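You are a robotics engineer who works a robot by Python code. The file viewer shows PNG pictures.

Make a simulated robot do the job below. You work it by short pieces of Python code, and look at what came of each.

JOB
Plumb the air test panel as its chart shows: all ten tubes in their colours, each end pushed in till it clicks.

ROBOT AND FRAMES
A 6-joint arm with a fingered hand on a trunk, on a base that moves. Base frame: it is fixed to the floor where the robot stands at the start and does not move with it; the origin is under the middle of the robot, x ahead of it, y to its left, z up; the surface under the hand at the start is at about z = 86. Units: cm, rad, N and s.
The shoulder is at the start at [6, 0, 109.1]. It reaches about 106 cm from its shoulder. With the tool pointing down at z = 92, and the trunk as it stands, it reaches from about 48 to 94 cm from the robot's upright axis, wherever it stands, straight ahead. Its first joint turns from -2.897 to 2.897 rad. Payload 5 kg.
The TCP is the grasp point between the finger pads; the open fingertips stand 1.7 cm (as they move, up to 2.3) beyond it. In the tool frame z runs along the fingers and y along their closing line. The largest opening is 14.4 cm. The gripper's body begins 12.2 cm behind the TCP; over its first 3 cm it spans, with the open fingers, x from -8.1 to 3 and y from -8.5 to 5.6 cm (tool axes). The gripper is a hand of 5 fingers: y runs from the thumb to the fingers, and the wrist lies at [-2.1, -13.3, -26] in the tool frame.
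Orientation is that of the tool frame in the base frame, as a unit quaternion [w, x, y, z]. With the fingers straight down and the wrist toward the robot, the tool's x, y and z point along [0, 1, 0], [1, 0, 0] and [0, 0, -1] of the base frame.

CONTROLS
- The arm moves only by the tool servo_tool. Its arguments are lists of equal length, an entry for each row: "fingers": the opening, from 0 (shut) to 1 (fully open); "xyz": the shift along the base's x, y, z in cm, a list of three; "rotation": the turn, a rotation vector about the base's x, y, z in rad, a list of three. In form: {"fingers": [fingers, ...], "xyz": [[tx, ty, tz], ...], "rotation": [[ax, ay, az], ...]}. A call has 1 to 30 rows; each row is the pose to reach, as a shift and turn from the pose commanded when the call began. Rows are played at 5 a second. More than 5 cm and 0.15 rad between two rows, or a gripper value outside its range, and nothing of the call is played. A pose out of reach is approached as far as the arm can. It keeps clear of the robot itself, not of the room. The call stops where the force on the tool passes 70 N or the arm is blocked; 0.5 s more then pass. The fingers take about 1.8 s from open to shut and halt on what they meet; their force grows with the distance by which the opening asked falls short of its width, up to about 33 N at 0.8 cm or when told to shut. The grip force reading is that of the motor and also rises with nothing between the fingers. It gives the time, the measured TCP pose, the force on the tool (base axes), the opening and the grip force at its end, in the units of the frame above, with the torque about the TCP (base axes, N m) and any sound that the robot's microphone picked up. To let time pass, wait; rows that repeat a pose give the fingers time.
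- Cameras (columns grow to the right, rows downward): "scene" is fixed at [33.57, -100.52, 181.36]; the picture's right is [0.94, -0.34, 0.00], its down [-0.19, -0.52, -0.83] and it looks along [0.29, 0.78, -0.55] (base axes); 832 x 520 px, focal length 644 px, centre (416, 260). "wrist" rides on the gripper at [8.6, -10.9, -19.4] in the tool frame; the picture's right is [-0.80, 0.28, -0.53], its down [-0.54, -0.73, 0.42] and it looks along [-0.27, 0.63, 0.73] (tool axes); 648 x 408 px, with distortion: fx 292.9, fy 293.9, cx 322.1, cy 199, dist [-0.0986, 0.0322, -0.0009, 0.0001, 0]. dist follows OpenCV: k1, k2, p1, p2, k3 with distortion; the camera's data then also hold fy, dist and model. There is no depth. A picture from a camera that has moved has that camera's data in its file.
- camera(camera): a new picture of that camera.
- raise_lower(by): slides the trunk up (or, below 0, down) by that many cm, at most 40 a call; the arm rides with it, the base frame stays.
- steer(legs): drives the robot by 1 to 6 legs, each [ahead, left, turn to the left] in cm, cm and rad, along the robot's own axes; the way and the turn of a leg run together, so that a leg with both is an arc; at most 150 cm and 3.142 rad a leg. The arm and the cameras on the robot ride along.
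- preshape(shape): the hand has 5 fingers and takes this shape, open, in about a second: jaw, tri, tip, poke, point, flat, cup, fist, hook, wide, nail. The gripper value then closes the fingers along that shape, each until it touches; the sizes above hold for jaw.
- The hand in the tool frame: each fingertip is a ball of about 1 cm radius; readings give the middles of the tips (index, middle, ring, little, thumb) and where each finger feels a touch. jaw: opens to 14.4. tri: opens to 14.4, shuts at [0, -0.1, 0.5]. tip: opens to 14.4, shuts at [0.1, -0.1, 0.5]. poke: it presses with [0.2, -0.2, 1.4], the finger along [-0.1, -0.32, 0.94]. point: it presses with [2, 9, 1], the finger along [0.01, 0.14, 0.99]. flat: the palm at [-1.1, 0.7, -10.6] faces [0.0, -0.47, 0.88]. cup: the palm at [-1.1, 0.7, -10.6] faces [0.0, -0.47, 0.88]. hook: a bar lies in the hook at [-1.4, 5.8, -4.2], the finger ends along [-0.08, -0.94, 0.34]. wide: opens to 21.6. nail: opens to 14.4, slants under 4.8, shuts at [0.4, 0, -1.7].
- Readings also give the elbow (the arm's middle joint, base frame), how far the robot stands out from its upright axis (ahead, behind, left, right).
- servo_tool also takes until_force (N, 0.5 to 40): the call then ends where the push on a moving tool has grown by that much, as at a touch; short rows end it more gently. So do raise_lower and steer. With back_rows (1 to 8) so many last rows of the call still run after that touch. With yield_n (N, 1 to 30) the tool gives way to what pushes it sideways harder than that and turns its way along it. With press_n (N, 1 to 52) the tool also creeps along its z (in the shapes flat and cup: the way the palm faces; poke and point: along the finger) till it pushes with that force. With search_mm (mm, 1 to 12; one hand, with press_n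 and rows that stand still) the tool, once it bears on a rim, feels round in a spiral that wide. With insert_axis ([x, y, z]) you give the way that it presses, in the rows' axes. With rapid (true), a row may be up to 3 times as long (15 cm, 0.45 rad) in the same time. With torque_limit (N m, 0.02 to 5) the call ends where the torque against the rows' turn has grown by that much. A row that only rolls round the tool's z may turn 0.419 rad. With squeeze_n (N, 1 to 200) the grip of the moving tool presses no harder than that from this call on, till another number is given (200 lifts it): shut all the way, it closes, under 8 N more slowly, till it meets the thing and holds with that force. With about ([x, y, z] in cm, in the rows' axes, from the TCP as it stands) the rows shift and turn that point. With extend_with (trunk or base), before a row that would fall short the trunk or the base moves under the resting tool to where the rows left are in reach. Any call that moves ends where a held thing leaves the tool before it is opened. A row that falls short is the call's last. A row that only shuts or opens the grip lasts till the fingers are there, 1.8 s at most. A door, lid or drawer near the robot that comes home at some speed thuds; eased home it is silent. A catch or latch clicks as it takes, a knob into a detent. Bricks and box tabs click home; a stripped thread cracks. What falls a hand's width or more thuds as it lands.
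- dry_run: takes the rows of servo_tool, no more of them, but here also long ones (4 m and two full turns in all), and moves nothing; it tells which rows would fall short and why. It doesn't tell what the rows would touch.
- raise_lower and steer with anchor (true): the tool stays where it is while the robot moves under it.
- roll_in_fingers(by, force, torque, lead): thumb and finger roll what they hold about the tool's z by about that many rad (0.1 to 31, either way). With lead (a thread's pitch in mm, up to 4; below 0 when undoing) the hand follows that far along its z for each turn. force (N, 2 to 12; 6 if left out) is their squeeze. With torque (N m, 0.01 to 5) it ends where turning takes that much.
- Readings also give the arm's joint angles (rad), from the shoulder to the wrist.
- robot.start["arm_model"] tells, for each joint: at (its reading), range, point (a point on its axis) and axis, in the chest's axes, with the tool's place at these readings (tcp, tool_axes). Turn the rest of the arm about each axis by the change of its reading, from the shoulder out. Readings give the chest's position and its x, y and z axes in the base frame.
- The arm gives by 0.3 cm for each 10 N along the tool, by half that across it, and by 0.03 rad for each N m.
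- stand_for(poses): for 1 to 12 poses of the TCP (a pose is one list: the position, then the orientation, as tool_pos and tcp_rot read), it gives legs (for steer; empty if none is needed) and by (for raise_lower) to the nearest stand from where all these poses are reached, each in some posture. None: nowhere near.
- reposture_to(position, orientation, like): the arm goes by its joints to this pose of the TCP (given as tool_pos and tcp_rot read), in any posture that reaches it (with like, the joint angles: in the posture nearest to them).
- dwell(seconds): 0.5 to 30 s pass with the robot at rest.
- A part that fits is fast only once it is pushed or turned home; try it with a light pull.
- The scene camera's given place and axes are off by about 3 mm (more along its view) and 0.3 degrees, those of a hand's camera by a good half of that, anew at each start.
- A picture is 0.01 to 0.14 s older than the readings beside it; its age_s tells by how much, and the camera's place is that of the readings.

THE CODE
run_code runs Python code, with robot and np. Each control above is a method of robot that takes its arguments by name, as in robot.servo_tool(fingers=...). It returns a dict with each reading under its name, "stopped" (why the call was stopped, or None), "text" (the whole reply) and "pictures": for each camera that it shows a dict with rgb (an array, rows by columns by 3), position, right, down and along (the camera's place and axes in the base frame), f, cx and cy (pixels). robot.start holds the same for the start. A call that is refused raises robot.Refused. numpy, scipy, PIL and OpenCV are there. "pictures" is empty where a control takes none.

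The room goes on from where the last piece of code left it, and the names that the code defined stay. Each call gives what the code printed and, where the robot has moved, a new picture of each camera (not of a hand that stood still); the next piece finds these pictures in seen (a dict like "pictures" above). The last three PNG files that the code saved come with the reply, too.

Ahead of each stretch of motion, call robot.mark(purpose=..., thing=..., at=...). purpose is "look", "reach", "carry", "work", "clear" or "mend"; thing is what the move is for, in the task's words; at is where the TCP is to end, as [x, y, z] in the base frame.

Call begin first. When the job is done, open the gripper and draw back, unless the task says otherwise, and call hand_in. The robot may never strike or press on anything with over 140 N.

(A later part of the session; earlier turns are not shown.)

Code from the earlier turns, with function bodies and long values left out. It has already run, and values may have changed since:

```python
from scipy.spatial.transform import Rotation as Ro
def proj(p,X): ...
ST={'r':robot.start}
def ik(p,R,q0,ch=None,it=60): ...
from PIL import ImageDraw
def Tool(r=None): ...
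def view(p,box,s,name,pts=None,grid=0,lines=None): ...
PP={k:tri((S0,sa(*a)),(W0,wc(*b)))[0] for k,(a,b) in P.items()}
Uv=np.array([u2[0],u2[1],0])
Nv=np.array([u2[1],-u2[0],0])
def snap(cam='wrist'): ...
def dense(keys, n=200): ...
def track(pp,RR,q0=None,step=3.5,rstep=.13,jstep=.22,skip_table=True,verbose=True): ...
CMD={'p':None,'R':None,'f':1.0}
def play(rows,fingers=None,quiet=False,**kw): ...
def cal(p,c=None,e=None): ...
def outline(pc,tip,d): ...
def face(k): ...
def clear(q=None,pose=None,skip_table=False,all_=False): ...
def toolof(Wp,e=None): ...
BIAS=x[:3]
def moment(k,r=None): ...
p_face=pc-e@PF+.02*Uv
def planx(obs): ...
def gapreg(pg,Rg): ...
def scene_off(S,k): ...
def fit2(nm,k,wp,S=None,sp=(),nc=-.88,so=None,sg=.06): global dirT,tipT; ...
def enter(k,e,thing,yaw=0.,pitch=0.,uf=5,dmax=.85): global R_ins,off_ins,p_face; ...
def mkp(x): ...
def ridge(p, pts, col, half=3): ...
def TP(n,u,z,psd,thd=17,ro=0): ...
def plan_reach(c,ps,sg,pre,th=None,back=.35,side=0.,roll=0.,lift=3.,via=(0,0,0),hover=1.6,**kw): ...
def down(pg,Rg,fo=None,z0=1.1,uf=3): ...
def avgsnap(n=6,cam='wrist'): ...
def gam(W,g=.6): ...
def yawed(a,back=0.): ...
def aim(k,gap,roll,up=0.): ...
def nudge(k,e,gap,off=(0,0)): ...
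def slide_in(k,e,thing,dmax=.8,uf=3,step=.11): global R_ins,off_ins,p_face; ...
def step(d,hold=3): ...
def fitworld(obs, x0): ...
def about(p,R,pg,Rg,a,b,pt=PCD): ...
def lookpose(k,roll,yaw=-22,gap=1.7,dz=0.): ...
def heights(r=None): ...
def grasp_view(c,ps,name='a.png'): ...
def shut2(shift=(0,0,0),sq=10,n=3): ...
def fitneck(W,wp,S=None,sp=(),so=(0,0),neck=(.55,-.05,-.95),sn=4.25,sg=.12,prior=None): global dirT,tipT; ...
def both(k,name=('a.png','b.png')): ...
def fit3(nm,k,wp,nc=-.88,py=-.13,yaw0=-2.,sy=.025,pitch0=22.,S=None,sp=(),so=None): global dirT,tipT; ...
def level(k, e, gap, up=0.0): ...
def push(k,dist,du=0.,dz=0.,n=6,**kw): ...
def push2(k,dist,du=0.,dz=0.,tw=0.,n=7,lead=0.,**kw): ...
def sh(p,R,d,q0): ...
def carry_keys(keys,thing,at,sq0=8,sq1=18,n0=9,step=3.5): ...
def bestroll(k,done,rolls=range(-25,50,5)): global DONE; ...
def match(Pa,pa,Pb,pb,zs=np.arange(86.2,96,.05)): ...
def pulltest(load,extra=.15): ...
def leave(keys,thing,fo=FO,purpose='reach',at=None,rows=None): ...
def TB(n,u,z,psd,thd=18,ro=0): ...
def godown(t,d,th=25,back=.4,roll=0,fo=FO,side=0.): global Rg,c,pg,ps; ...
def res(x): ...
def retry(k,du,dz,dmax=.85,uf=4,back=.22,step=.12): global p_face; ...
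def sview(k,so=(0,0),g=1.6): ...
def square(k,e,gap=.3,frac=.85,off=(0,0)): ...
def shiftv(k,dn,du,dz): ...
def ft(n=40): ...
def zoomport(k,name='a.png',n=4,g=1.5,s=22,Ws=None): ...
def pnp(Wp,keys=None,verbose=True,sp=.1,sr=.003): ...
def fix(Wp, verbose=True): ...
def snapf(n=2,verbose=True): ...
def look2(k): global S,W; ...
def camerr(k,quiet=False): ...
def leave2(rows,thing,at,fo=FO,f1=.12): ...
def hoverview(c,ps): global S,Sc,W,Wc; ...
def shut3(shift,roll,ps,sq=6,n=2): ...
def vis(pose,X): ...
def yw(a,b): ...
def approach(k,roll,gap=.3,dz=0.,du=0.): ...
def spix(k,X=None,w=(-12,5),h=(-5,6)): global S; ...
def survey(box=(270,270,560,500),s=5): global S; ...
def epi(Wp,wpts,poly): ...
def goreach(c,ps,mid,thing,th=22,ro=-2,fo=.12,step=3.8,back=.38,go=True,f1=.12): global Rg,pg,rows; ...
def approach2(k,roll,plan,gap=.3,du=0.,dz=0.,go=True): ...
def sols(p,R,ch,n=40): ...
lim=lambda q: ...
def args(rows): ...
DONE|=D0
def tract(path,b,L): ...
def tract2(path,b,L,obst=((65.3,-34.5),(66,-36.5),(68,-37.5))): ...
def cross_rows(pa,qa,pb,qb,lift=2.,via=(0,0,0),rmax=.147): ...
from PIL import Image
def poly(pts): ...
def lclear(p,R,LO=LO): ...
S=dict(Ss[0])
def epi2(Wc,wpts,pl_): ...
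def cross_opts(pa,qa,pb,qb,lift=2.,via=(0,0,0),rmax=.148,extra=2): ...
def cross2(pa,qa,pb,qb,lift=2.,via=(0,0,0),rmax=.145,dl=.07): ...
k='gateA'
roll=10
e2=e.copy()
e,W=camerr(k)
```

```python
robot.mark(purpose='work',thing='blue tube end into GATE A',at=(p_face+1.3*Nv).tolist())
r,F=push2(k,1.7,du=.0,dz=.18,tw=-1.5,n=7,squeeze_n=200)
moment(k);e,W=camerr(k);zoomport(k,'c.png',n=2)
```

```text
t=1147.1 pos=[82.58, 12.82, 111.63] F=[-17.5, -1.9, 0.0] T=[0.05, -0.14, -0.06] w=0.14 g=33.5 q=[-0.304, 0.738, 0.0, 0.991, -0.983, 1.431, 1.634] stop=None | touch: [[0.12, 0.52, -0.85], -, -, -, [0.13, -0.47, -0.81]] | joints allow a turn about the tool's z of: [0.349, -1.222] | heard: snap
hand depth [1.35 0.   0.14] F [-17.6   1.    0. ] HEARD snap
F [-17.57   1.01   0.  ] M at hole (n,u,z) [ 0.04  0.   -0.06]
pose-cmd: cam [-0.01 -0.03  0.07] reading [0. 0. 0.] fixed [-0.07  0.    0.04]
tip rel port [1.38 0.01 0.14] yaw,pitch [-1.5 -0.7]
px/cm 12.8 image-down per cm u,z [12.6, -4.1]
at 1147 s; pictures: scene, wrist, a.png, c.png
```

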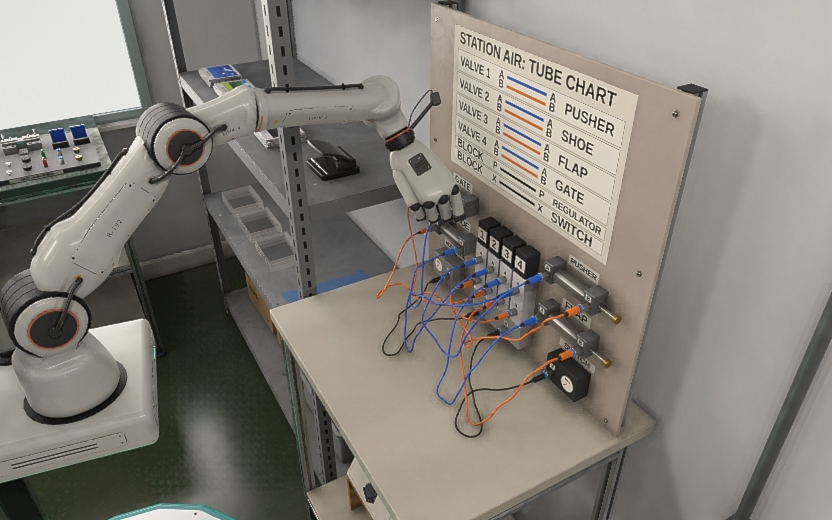

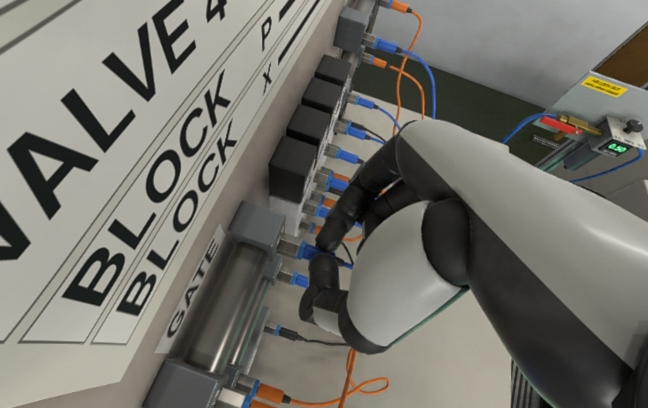

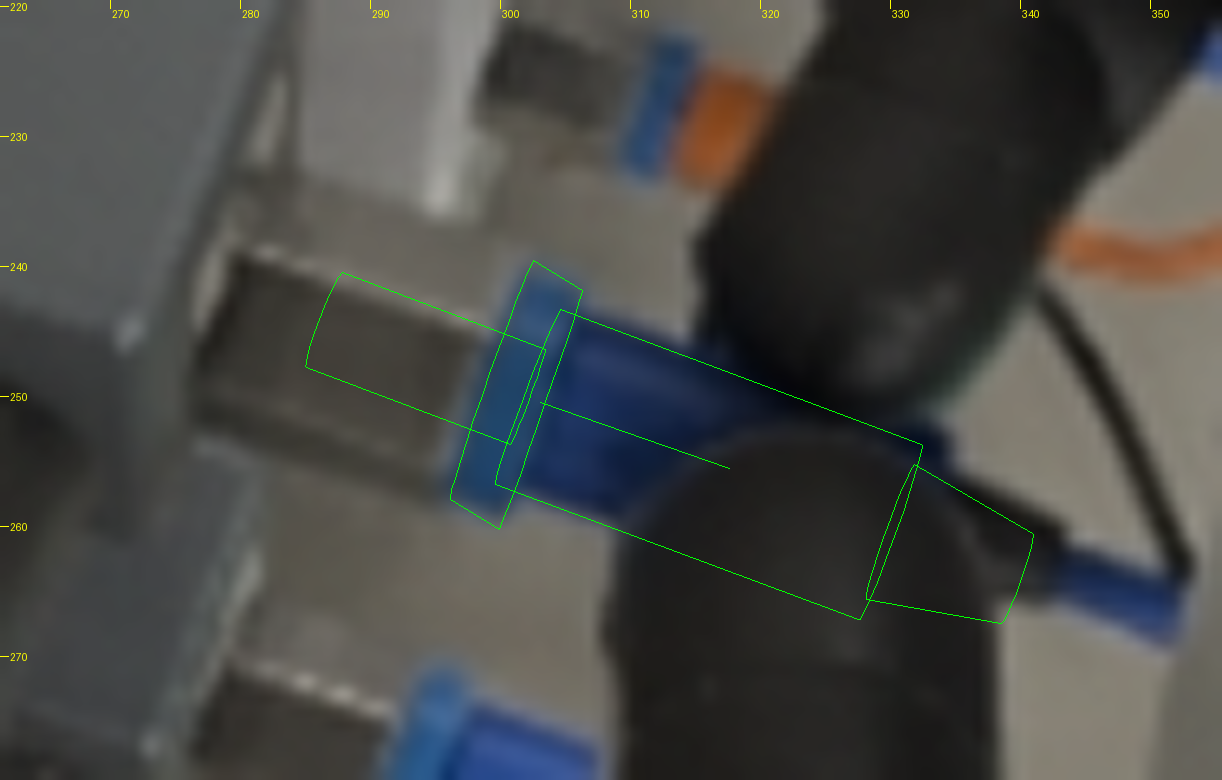

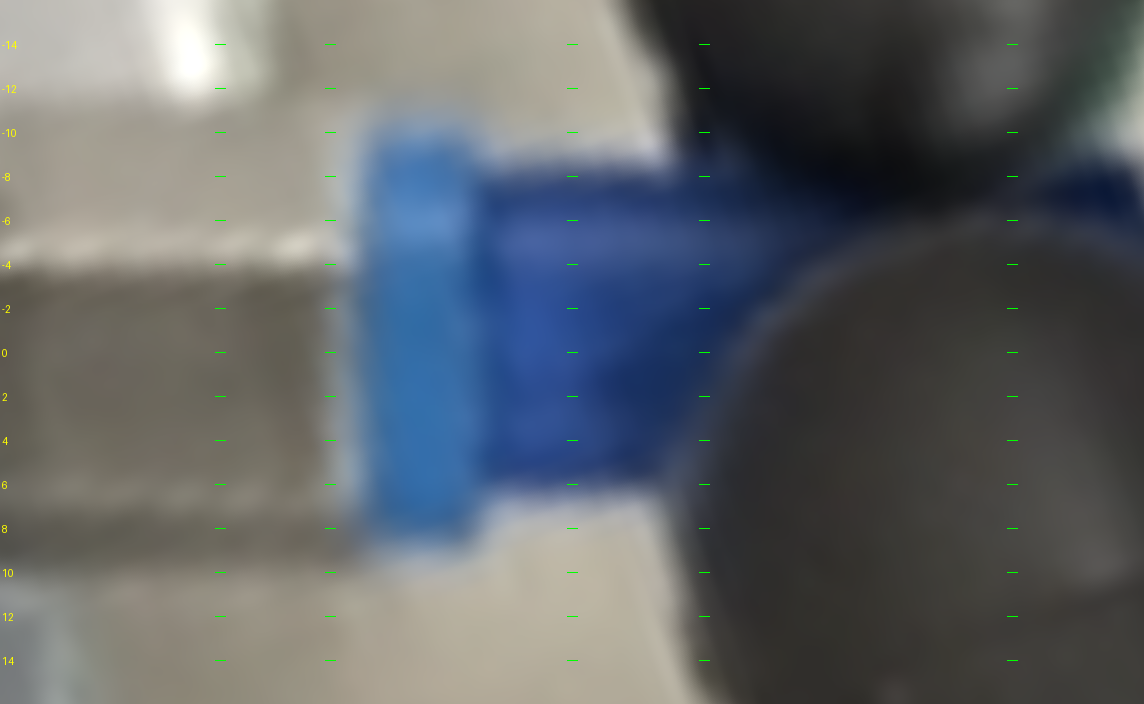

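```python
DONE.add(k)
F=pulltest(17.6,extra=.2);moment(k);e,W=camerr(k);zoomport(k,'c.png',n=2);print(len(DONE))
```

```text
t=1148.4 pos=[82.32, 12.85, 111.54] F=[7.6, 1.5, -0.3] T=[-0.05, 0.1, 0.01] w=0.03 g=32.8 q=[-0.305, 0.717, 0.0, 1.019, -0.983, 1.422, 1.641] stop=None | touch: [[0.16, 0.52, -0.88], -, -, -, [0.26, -0.66, -0.81]] | joints allow a turn about the tool's z of: [0.349, -1.222]
pull F [ 7.7  0.2 -0.3] None
F [ 7.74  0.23 -0.3 ] M at hole (n,u,z) [-0.03  0.03 -0.01]
pose-cmd: cam [-0.01 -0.02  0.09] reading [0. 0. 0.] fixed [ 0.   -0.07  0.07]
tip rel port [1.19 0.01 0.08] yaw,pitch [-1.5 -0.7]
px/cm 12.8 image-down per cm u,z [12.6, -4.2]
20
at 1148 s; pictures: scene, wrist, a.png, c.png
```

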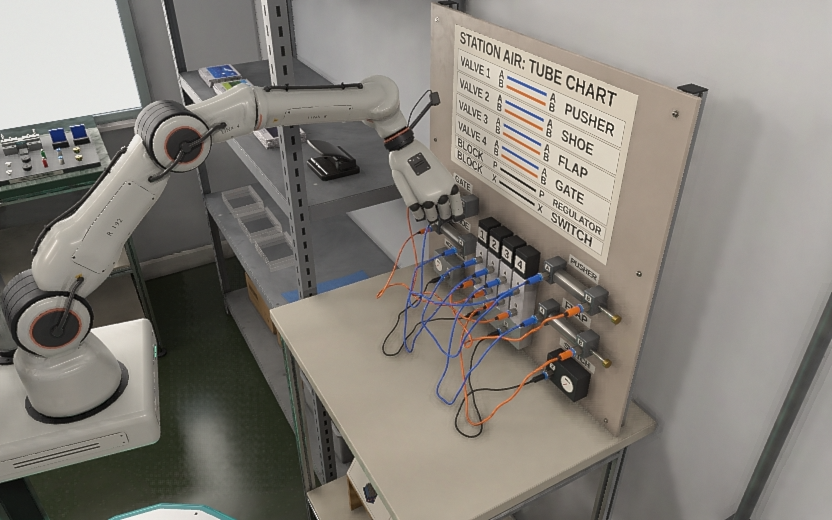

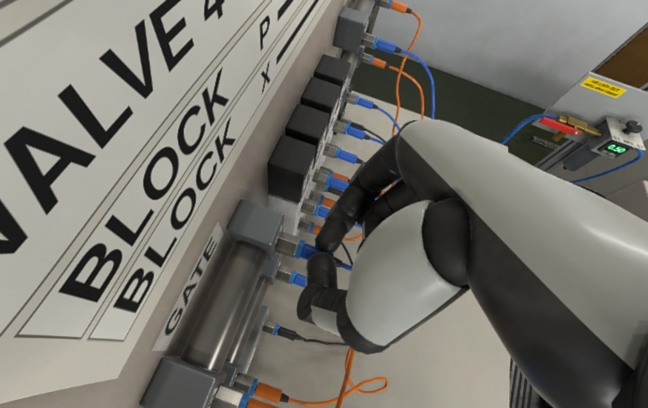

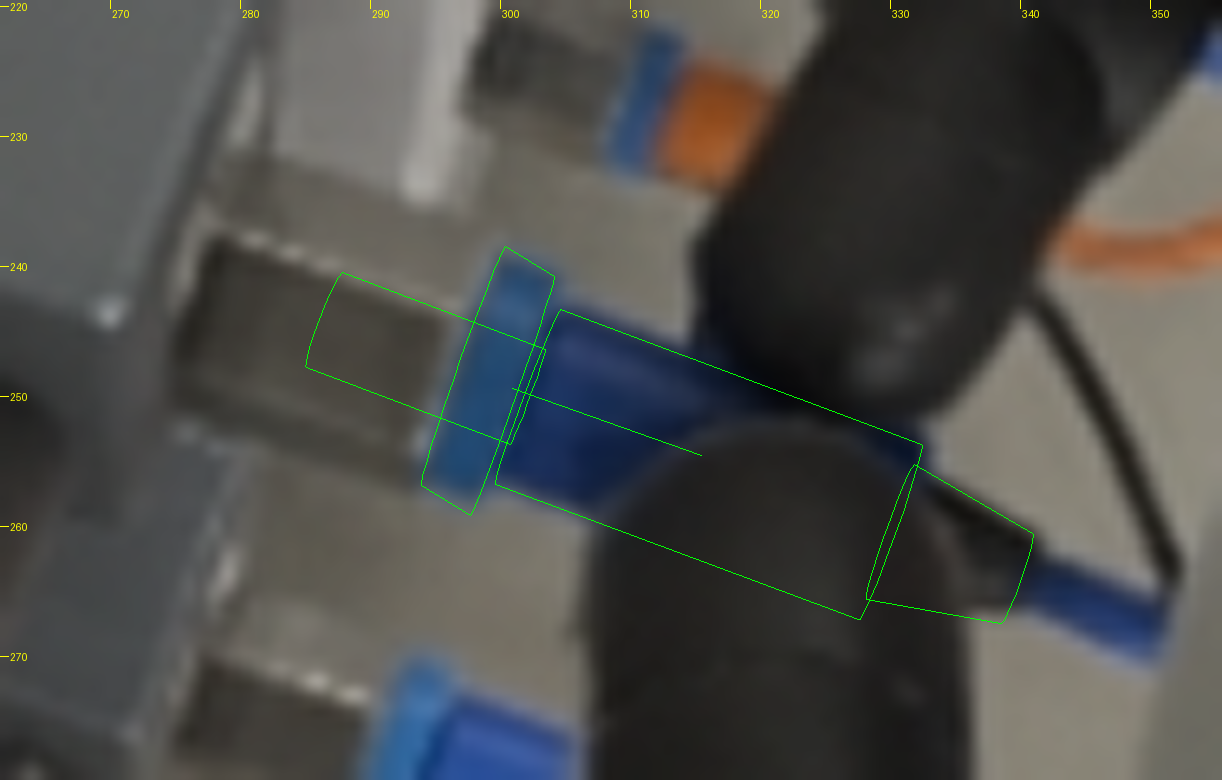

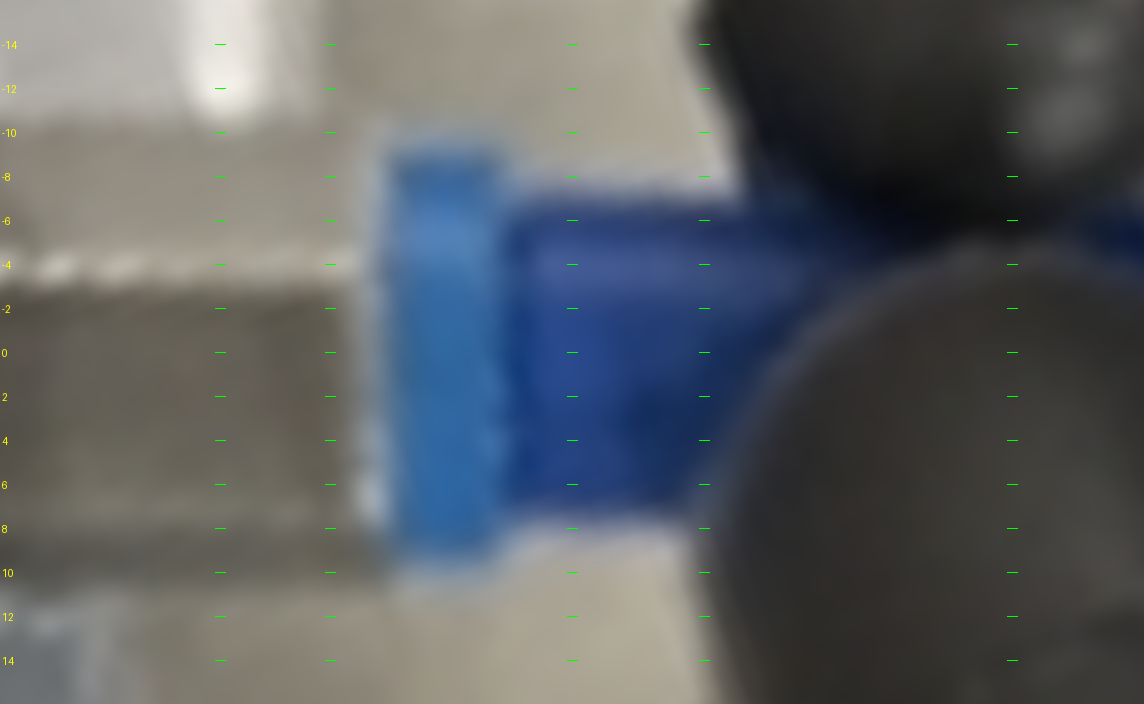

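```python
p,R=Tool();p=p+.05*Nv;zt=R[:,2]
W=snap();Wc=cal(W);P0,R0=toolof(W)
def camat(pp_,RR_):
    o=dict(Wc);M=RR_@R0.T
    o['position']=pp_+BIAS+M@(np.array(Wc['position'])-P0)
    for a in('right','down','along'): o[a]=M@np.array(Wc[a])
    return o
for (n_,u_,z_,psd,th,ro) in [(62,-8,116,25,22,10),(62,-8,116,35,25,10),(60,-10,115,35,30,10),(60,-10,116,30,35,20),(60,-10,116,40,30,25),(62,-10,114,45,25,25)]:
    pe,Re=TP(n_,u_,z_,psd,th,ro);q,er=ik(pe,Re,[0,.3,0,1.7,-.8,.8,1.6]);cm=camat(pe,Re)
    U=np.array([proj(cm,face(kk)-Nv) for kk in PP]);print((n_,u_,z_,psd,th,ro),q.round(2),round(lim(q),2),clear(q),'x',U[:,0].min().round(),U[:,0].max().round(),'y',U[:,1].min().round(),U[:,1].max().round())
```

```text
(62, -8, 116, 25, 22, 10) [-0.13 -0.01  0.    1.95 -0.76  0.93  1.46] 0.62 (20.8, 'post:wrist') x -56.0 319.0 y 10.0 300.0
(62, -8, 116, 35, 25, 10) [-0.06 -0.05  0.    2.01 -0.57  0.75  1.25] 0.56 (20.7, 'gateA:idx') x -1.0 361.0 y 21.0 263.0
(60, -10, 115, 35, 30, 10) [ 0.02 -0.13  0.    2.14 -0.46  0.57  1.24] 0.43 (23.2, '2A:idx2') x -18.0 342.0 y 17.0 273.0
(60, -10, 116, 30, 35, 20) [ 0.08 -0.12  0.    2.11 -0.2   0.63  1.13] 0.45 (23.5, 'gateA:idx') x 27.0 322.0 y -15.0 293.0
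(60, -10, 116, 40, 30, 25) [ 0.16 -0.02  0.    1.96 -0.02  0.86  0.64] 0.6 (22.5, '3A:pip') x 30.0 372.0 y -49.0 233.0
(62, -10, 114, 45, 25, 25) [ 0.14  0.1   0.    1.85 -0.06  0.92  0.52] 0.72 (19.0, '3A:pip') x 5.0 423.0 y -53.0 208.0
at 1148 s; pictures: none, as the robot has not moved
```

```python
pe,Re=TP(61,-10,117,26,34,16)
rows,info=track(*dense([(p,R),(p-1.3*zt-.5*Nv,R),(p-2.9*zt-2.8*Nv,R),(p-4.2*zt-9*Nv-1.5*Uv,Ro.from_rotvec(.25*Ro.from_matrix(Re@R.T).as_rotvec()).as_matrix()@R),(pe,Re)]),step=2.6)
assert info['ok'] and info['lim']>.1 and info['minj6']>.3
robot.mark(purpose='clear',thing='air test panel',at=pe.tolist());CMD['p']=None;CMD['R']=None
n=len(rows);fs=[.03,.09,.12]+[.12]*4+list(np.linspace(.2,1,n-4))
r=play([(p,R)]*3+rows,fs)
Ws=[snap() for i in range(3)];W=dict(Ws[0]);W['rgb']=np.mean([w['rgb'] for w in Ws],0).round().astype(np.uint8)
Ss=[snap('scene') for i in range(4)];S=dict(Ss[0]);S['rgb']=np.mean([w['rgb'] for w in Ss],0).round().astype(np.uint8)
view(S,(365,160,635,445),5,'a.png');view(W,(0,0,400,408),3.4,'b.png')
```

```text
{'ok': True, 'n': 12, 'lim': 0.48, 'minj6': 0.66, 'clear': (0.9, 'gateA:idx'), 'qend': array([ 0.01, -0.12,  0.  ,  2.09, -0.46,  0.66,  1.41])}
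t=1154.6 pos=[61.74, 0.12, 116.07] F=[-0.2, 0.1, 0.3] T=[0.03, -0.04, 0.0] w=13.81 g=0.0 q=[0.007, -0.126, 0.0, 2.094, -0.464, 0.654, 1.424] stop=None | joints allow a turn about the tool's z of: [3.316, -0.349]
at 1155 s; pictures: scene, wrist, a.png, b.png
```

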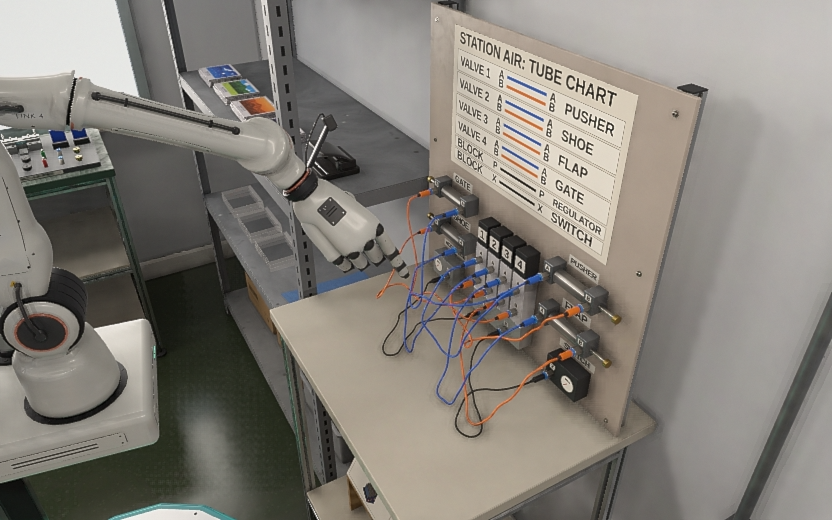

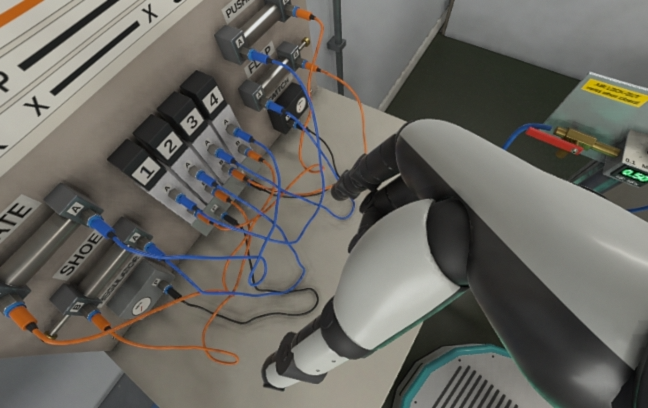

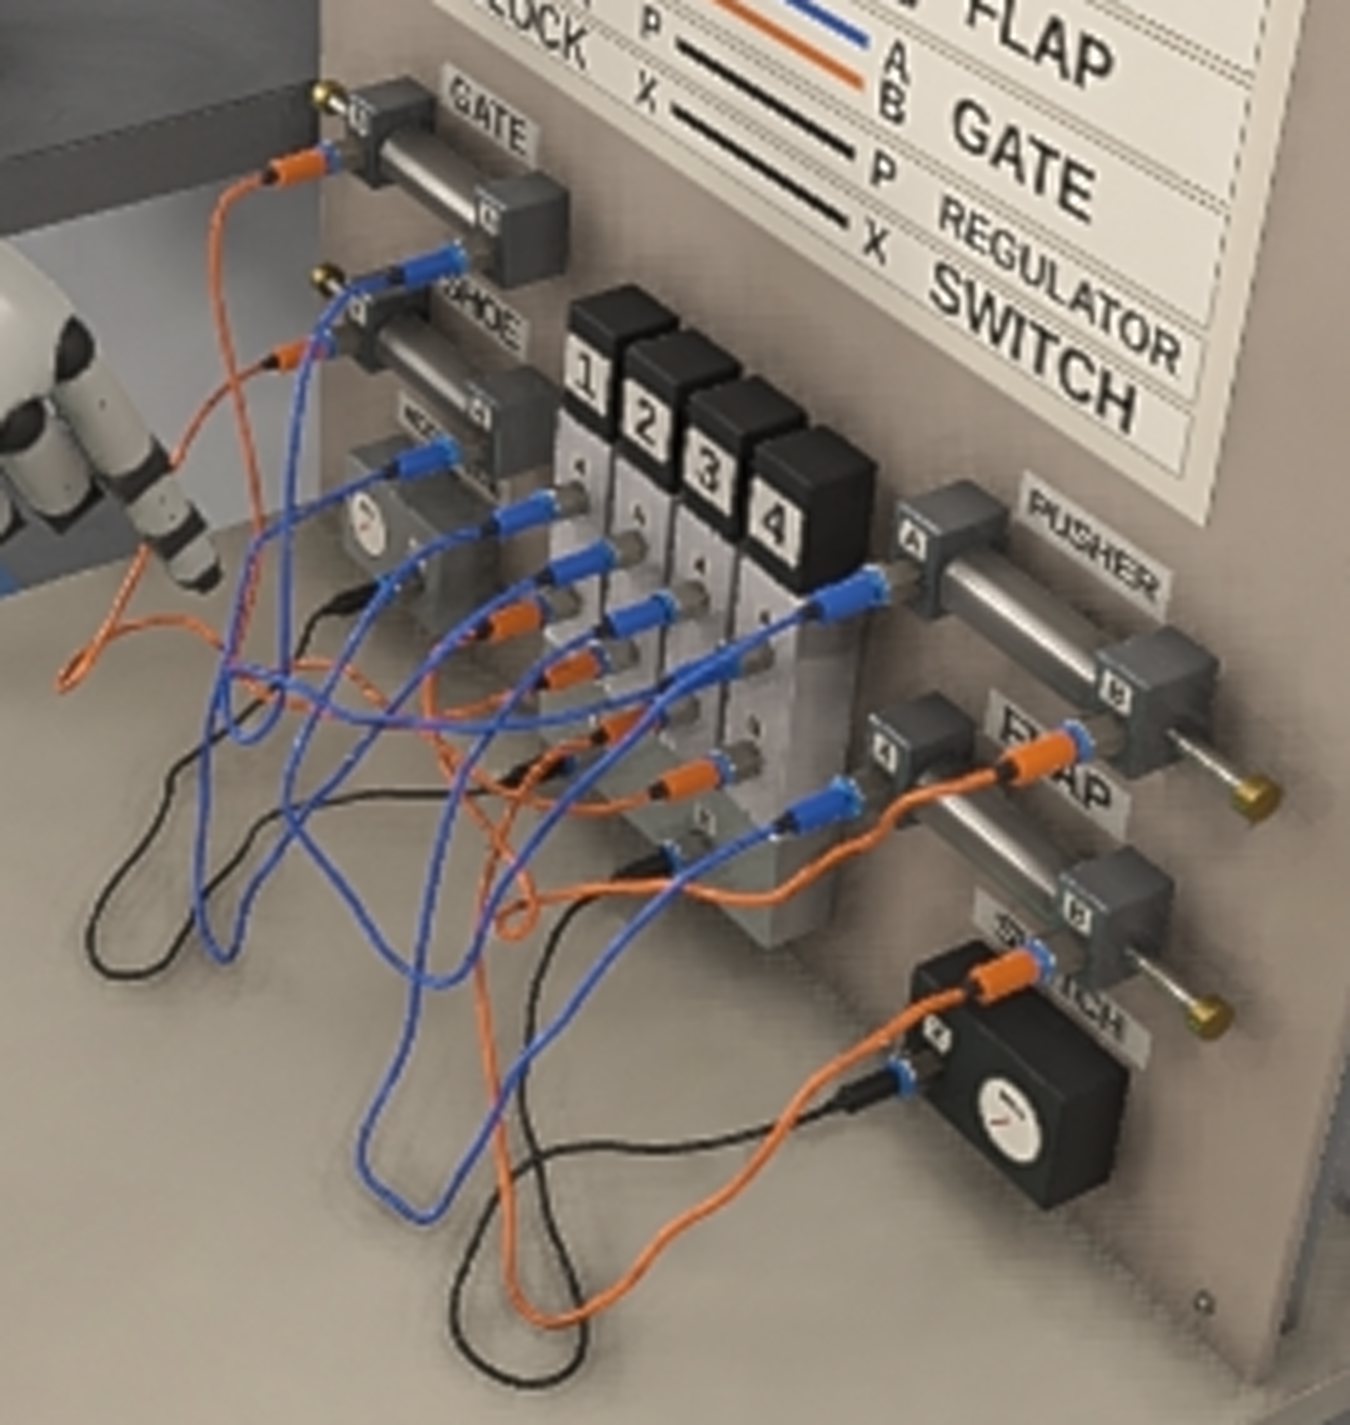

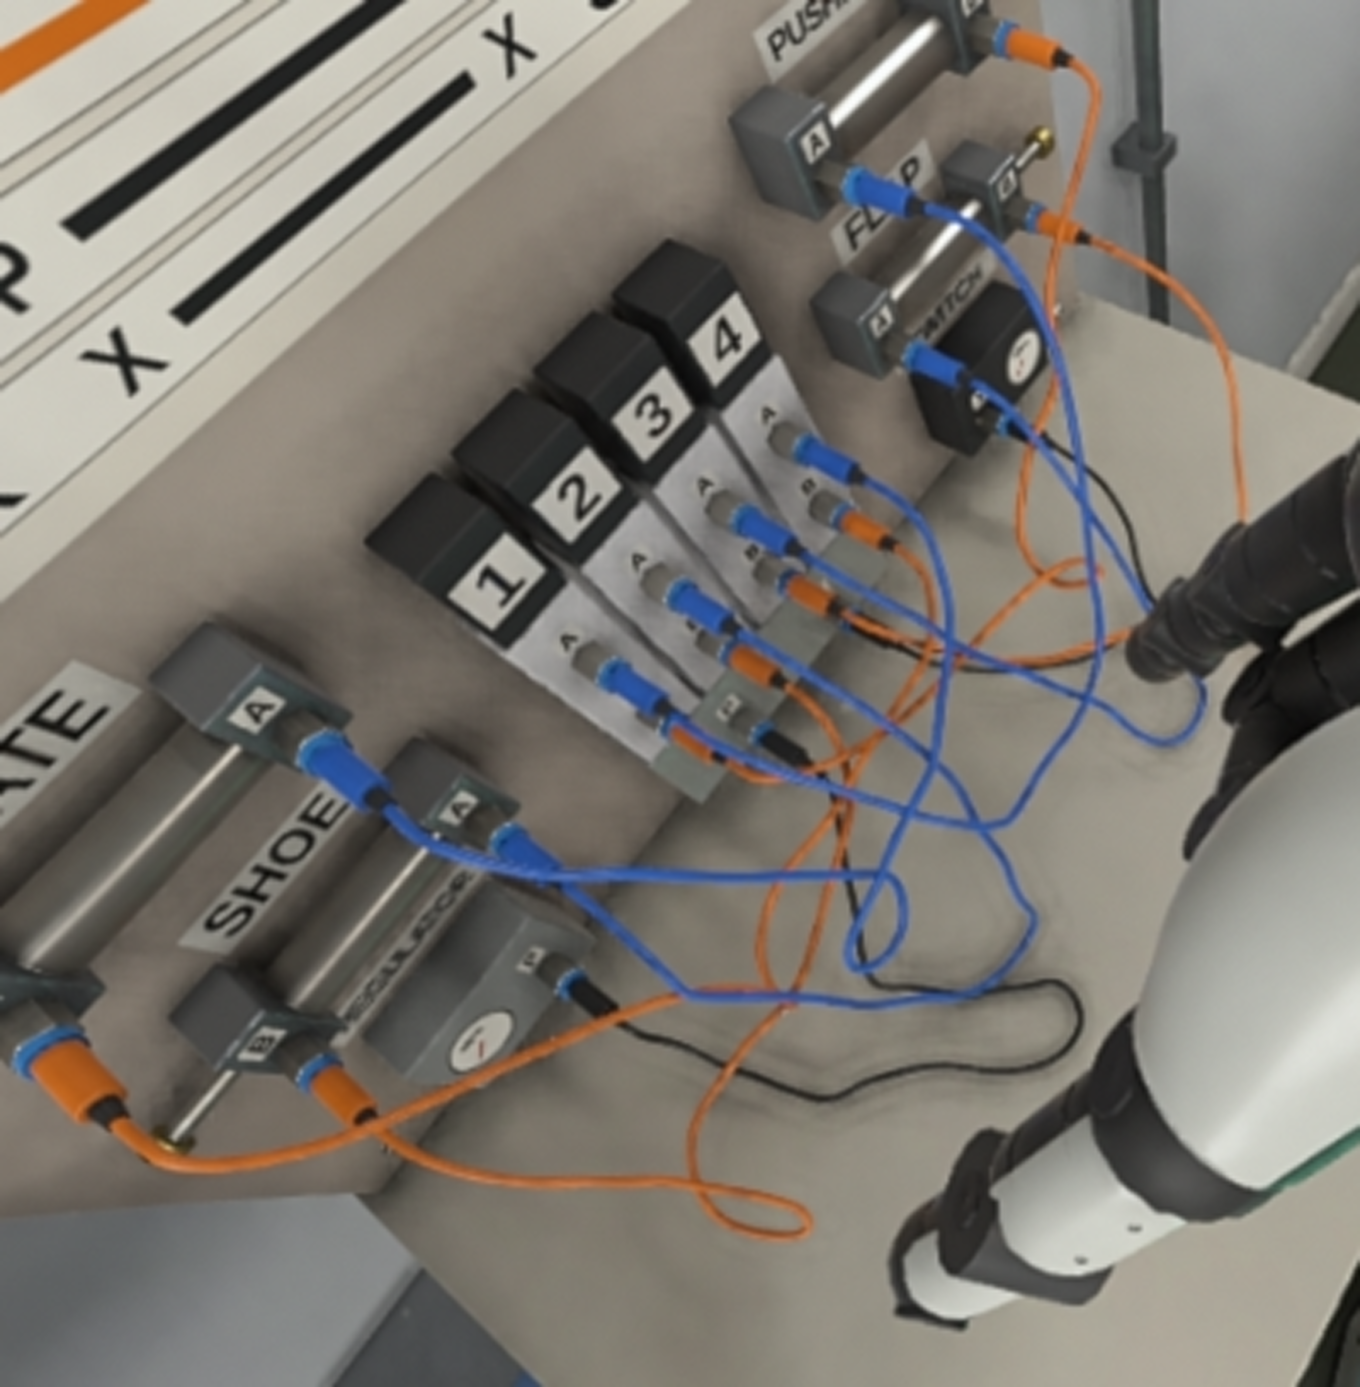

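```python
Sc=cal(S);Wf=snapf();Wc=cal(Wf)
def sheet(P,pc,name,h):
    im=Image.new('RGB',(5*280,4*280))
    for i,kk in enumerate(PP):
        u=proj(pc,face(kk)-1.2*Nv);x0,y0=int(round(u[0]-h)),int(round(u[1]-h))
        t=view(P,(x0,y0,x0+2*h,y0+2*h),280//(2*h),None,None,0,outline(pc,face(kk)+1.3*Nv,Nv)[1:]);ImageDraw.Draw(t).text((4,4),kk,fill=(255,255,0));im.paste(t,(i%5*280,i//5*280))
    im.save(name)
sheet(S,Sc,'a.png',14);sheet(Wf,Wc,'b.png',20)
S0=robot.start['pictures']['scene']['rgb']
Image.fromarray(np.vstack([S0,S['rgb']])).resize((1248,1560),Image.LANCZOS).save('c.png')
print(ST['r']['width'],ST['r'].get('touch'),ST['r']['ft_force'])
```

```text
pose-cmd: cam [-0.35  0.01  0.02] reading [-0.16 -0.16  0.07] fixed [-0.26 -0.07  0.05]
13.81 None [-0.2, 0.1, 0.3]
at 1155 s; pictures: a.png, b.png, c.png
```

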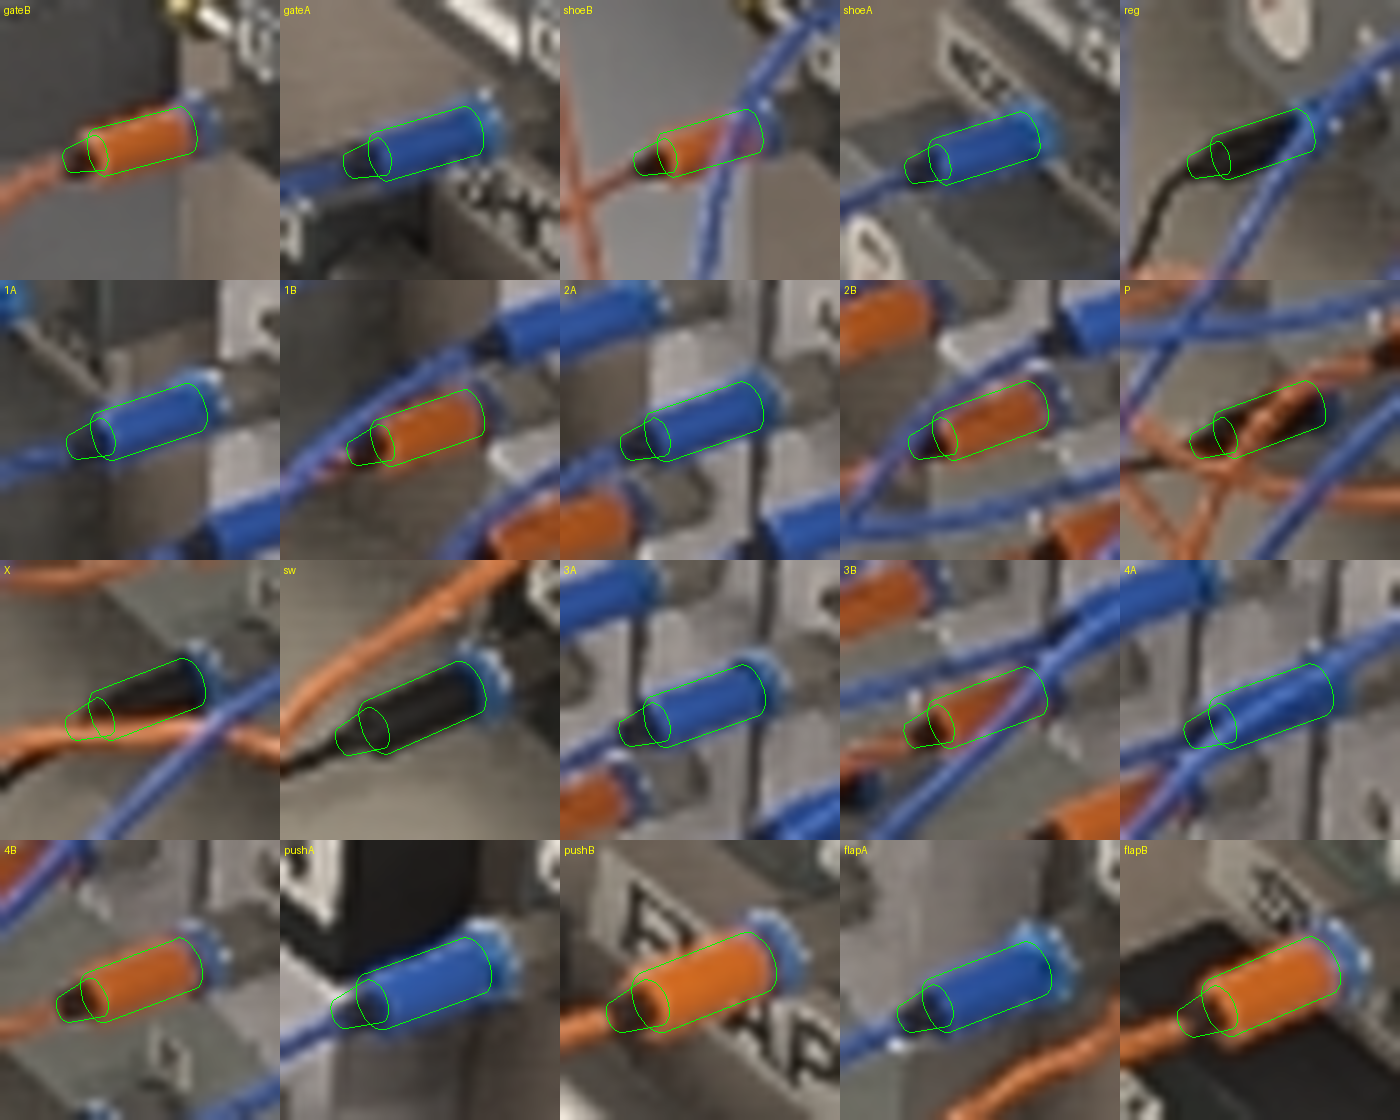

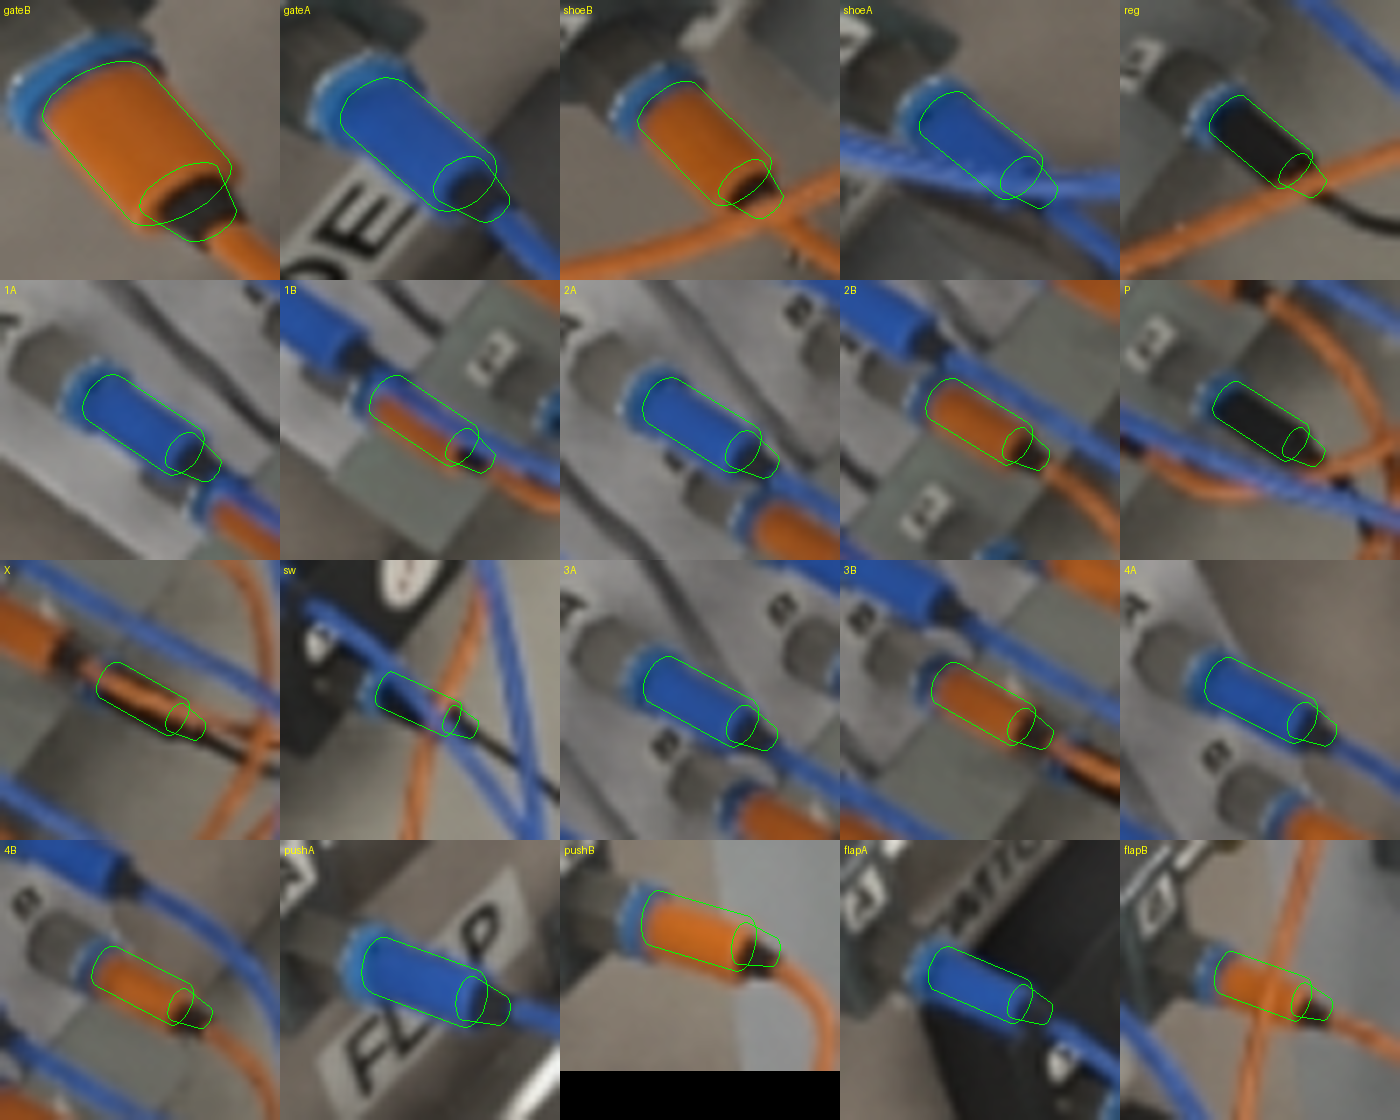

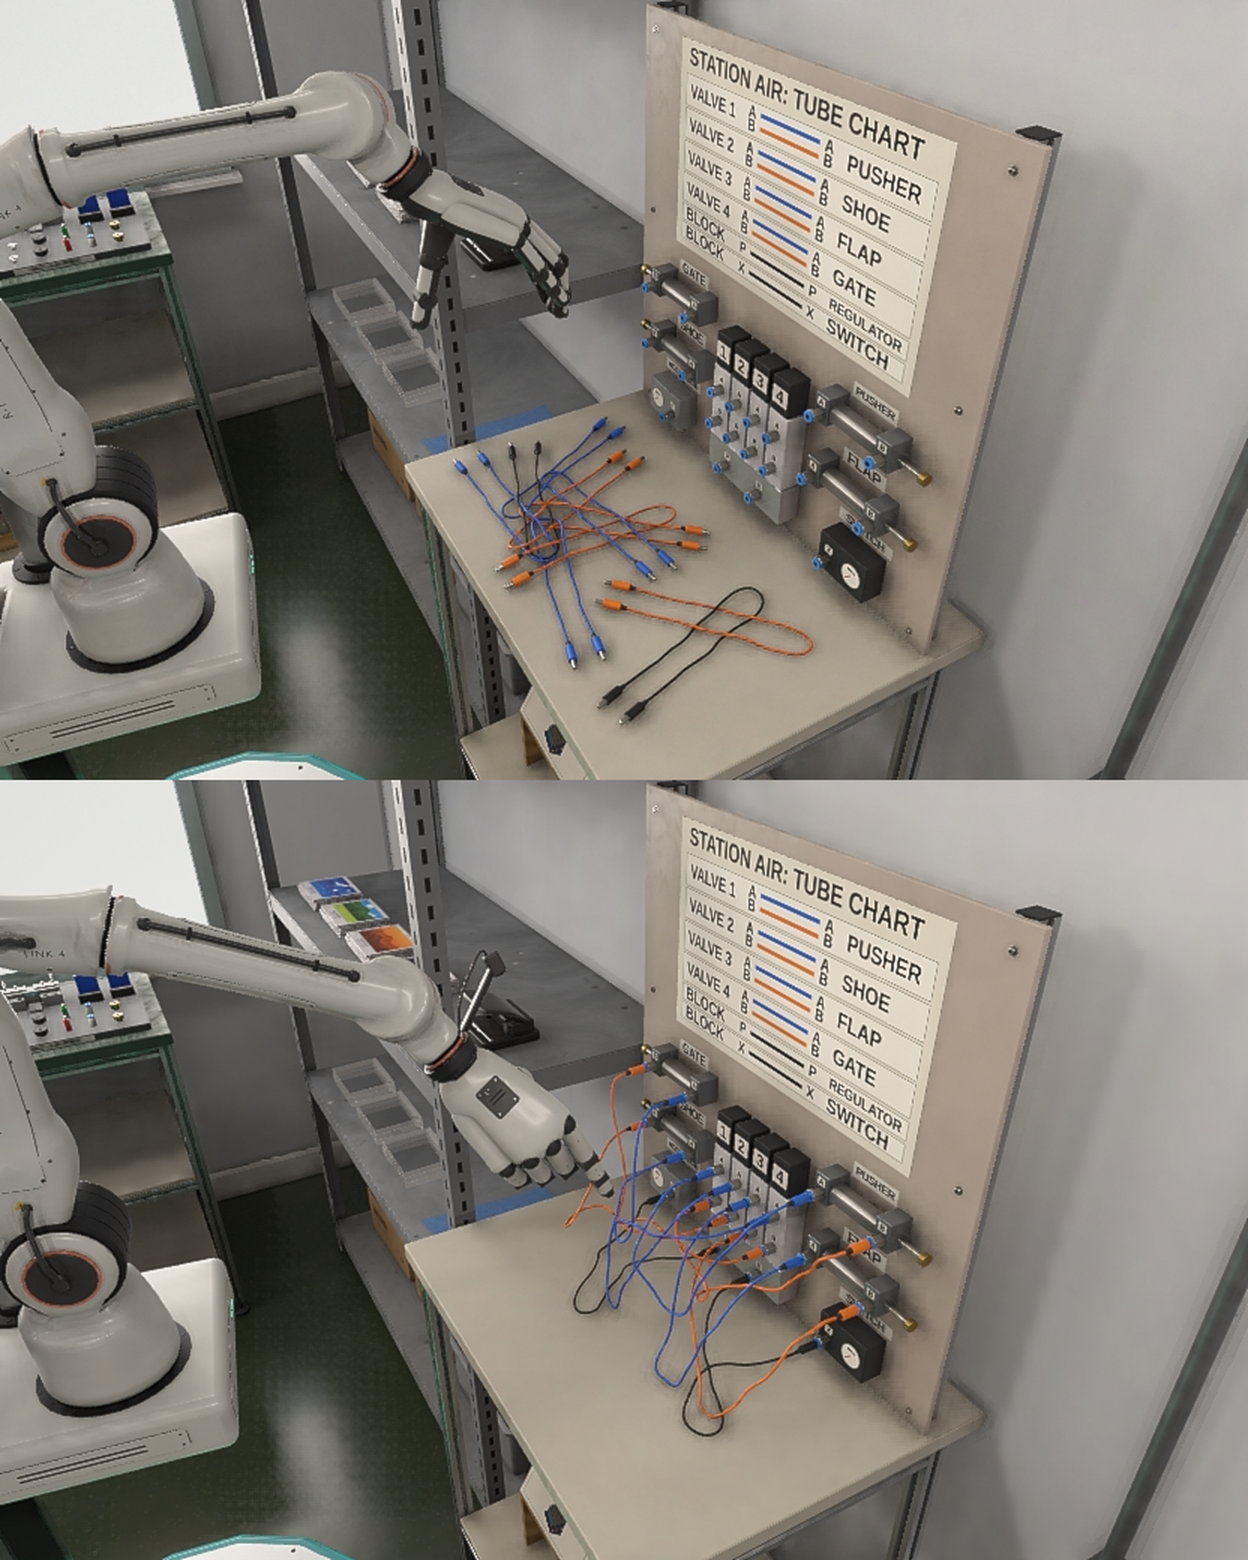

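Request:
hand_in()

```text
Handed in.
```

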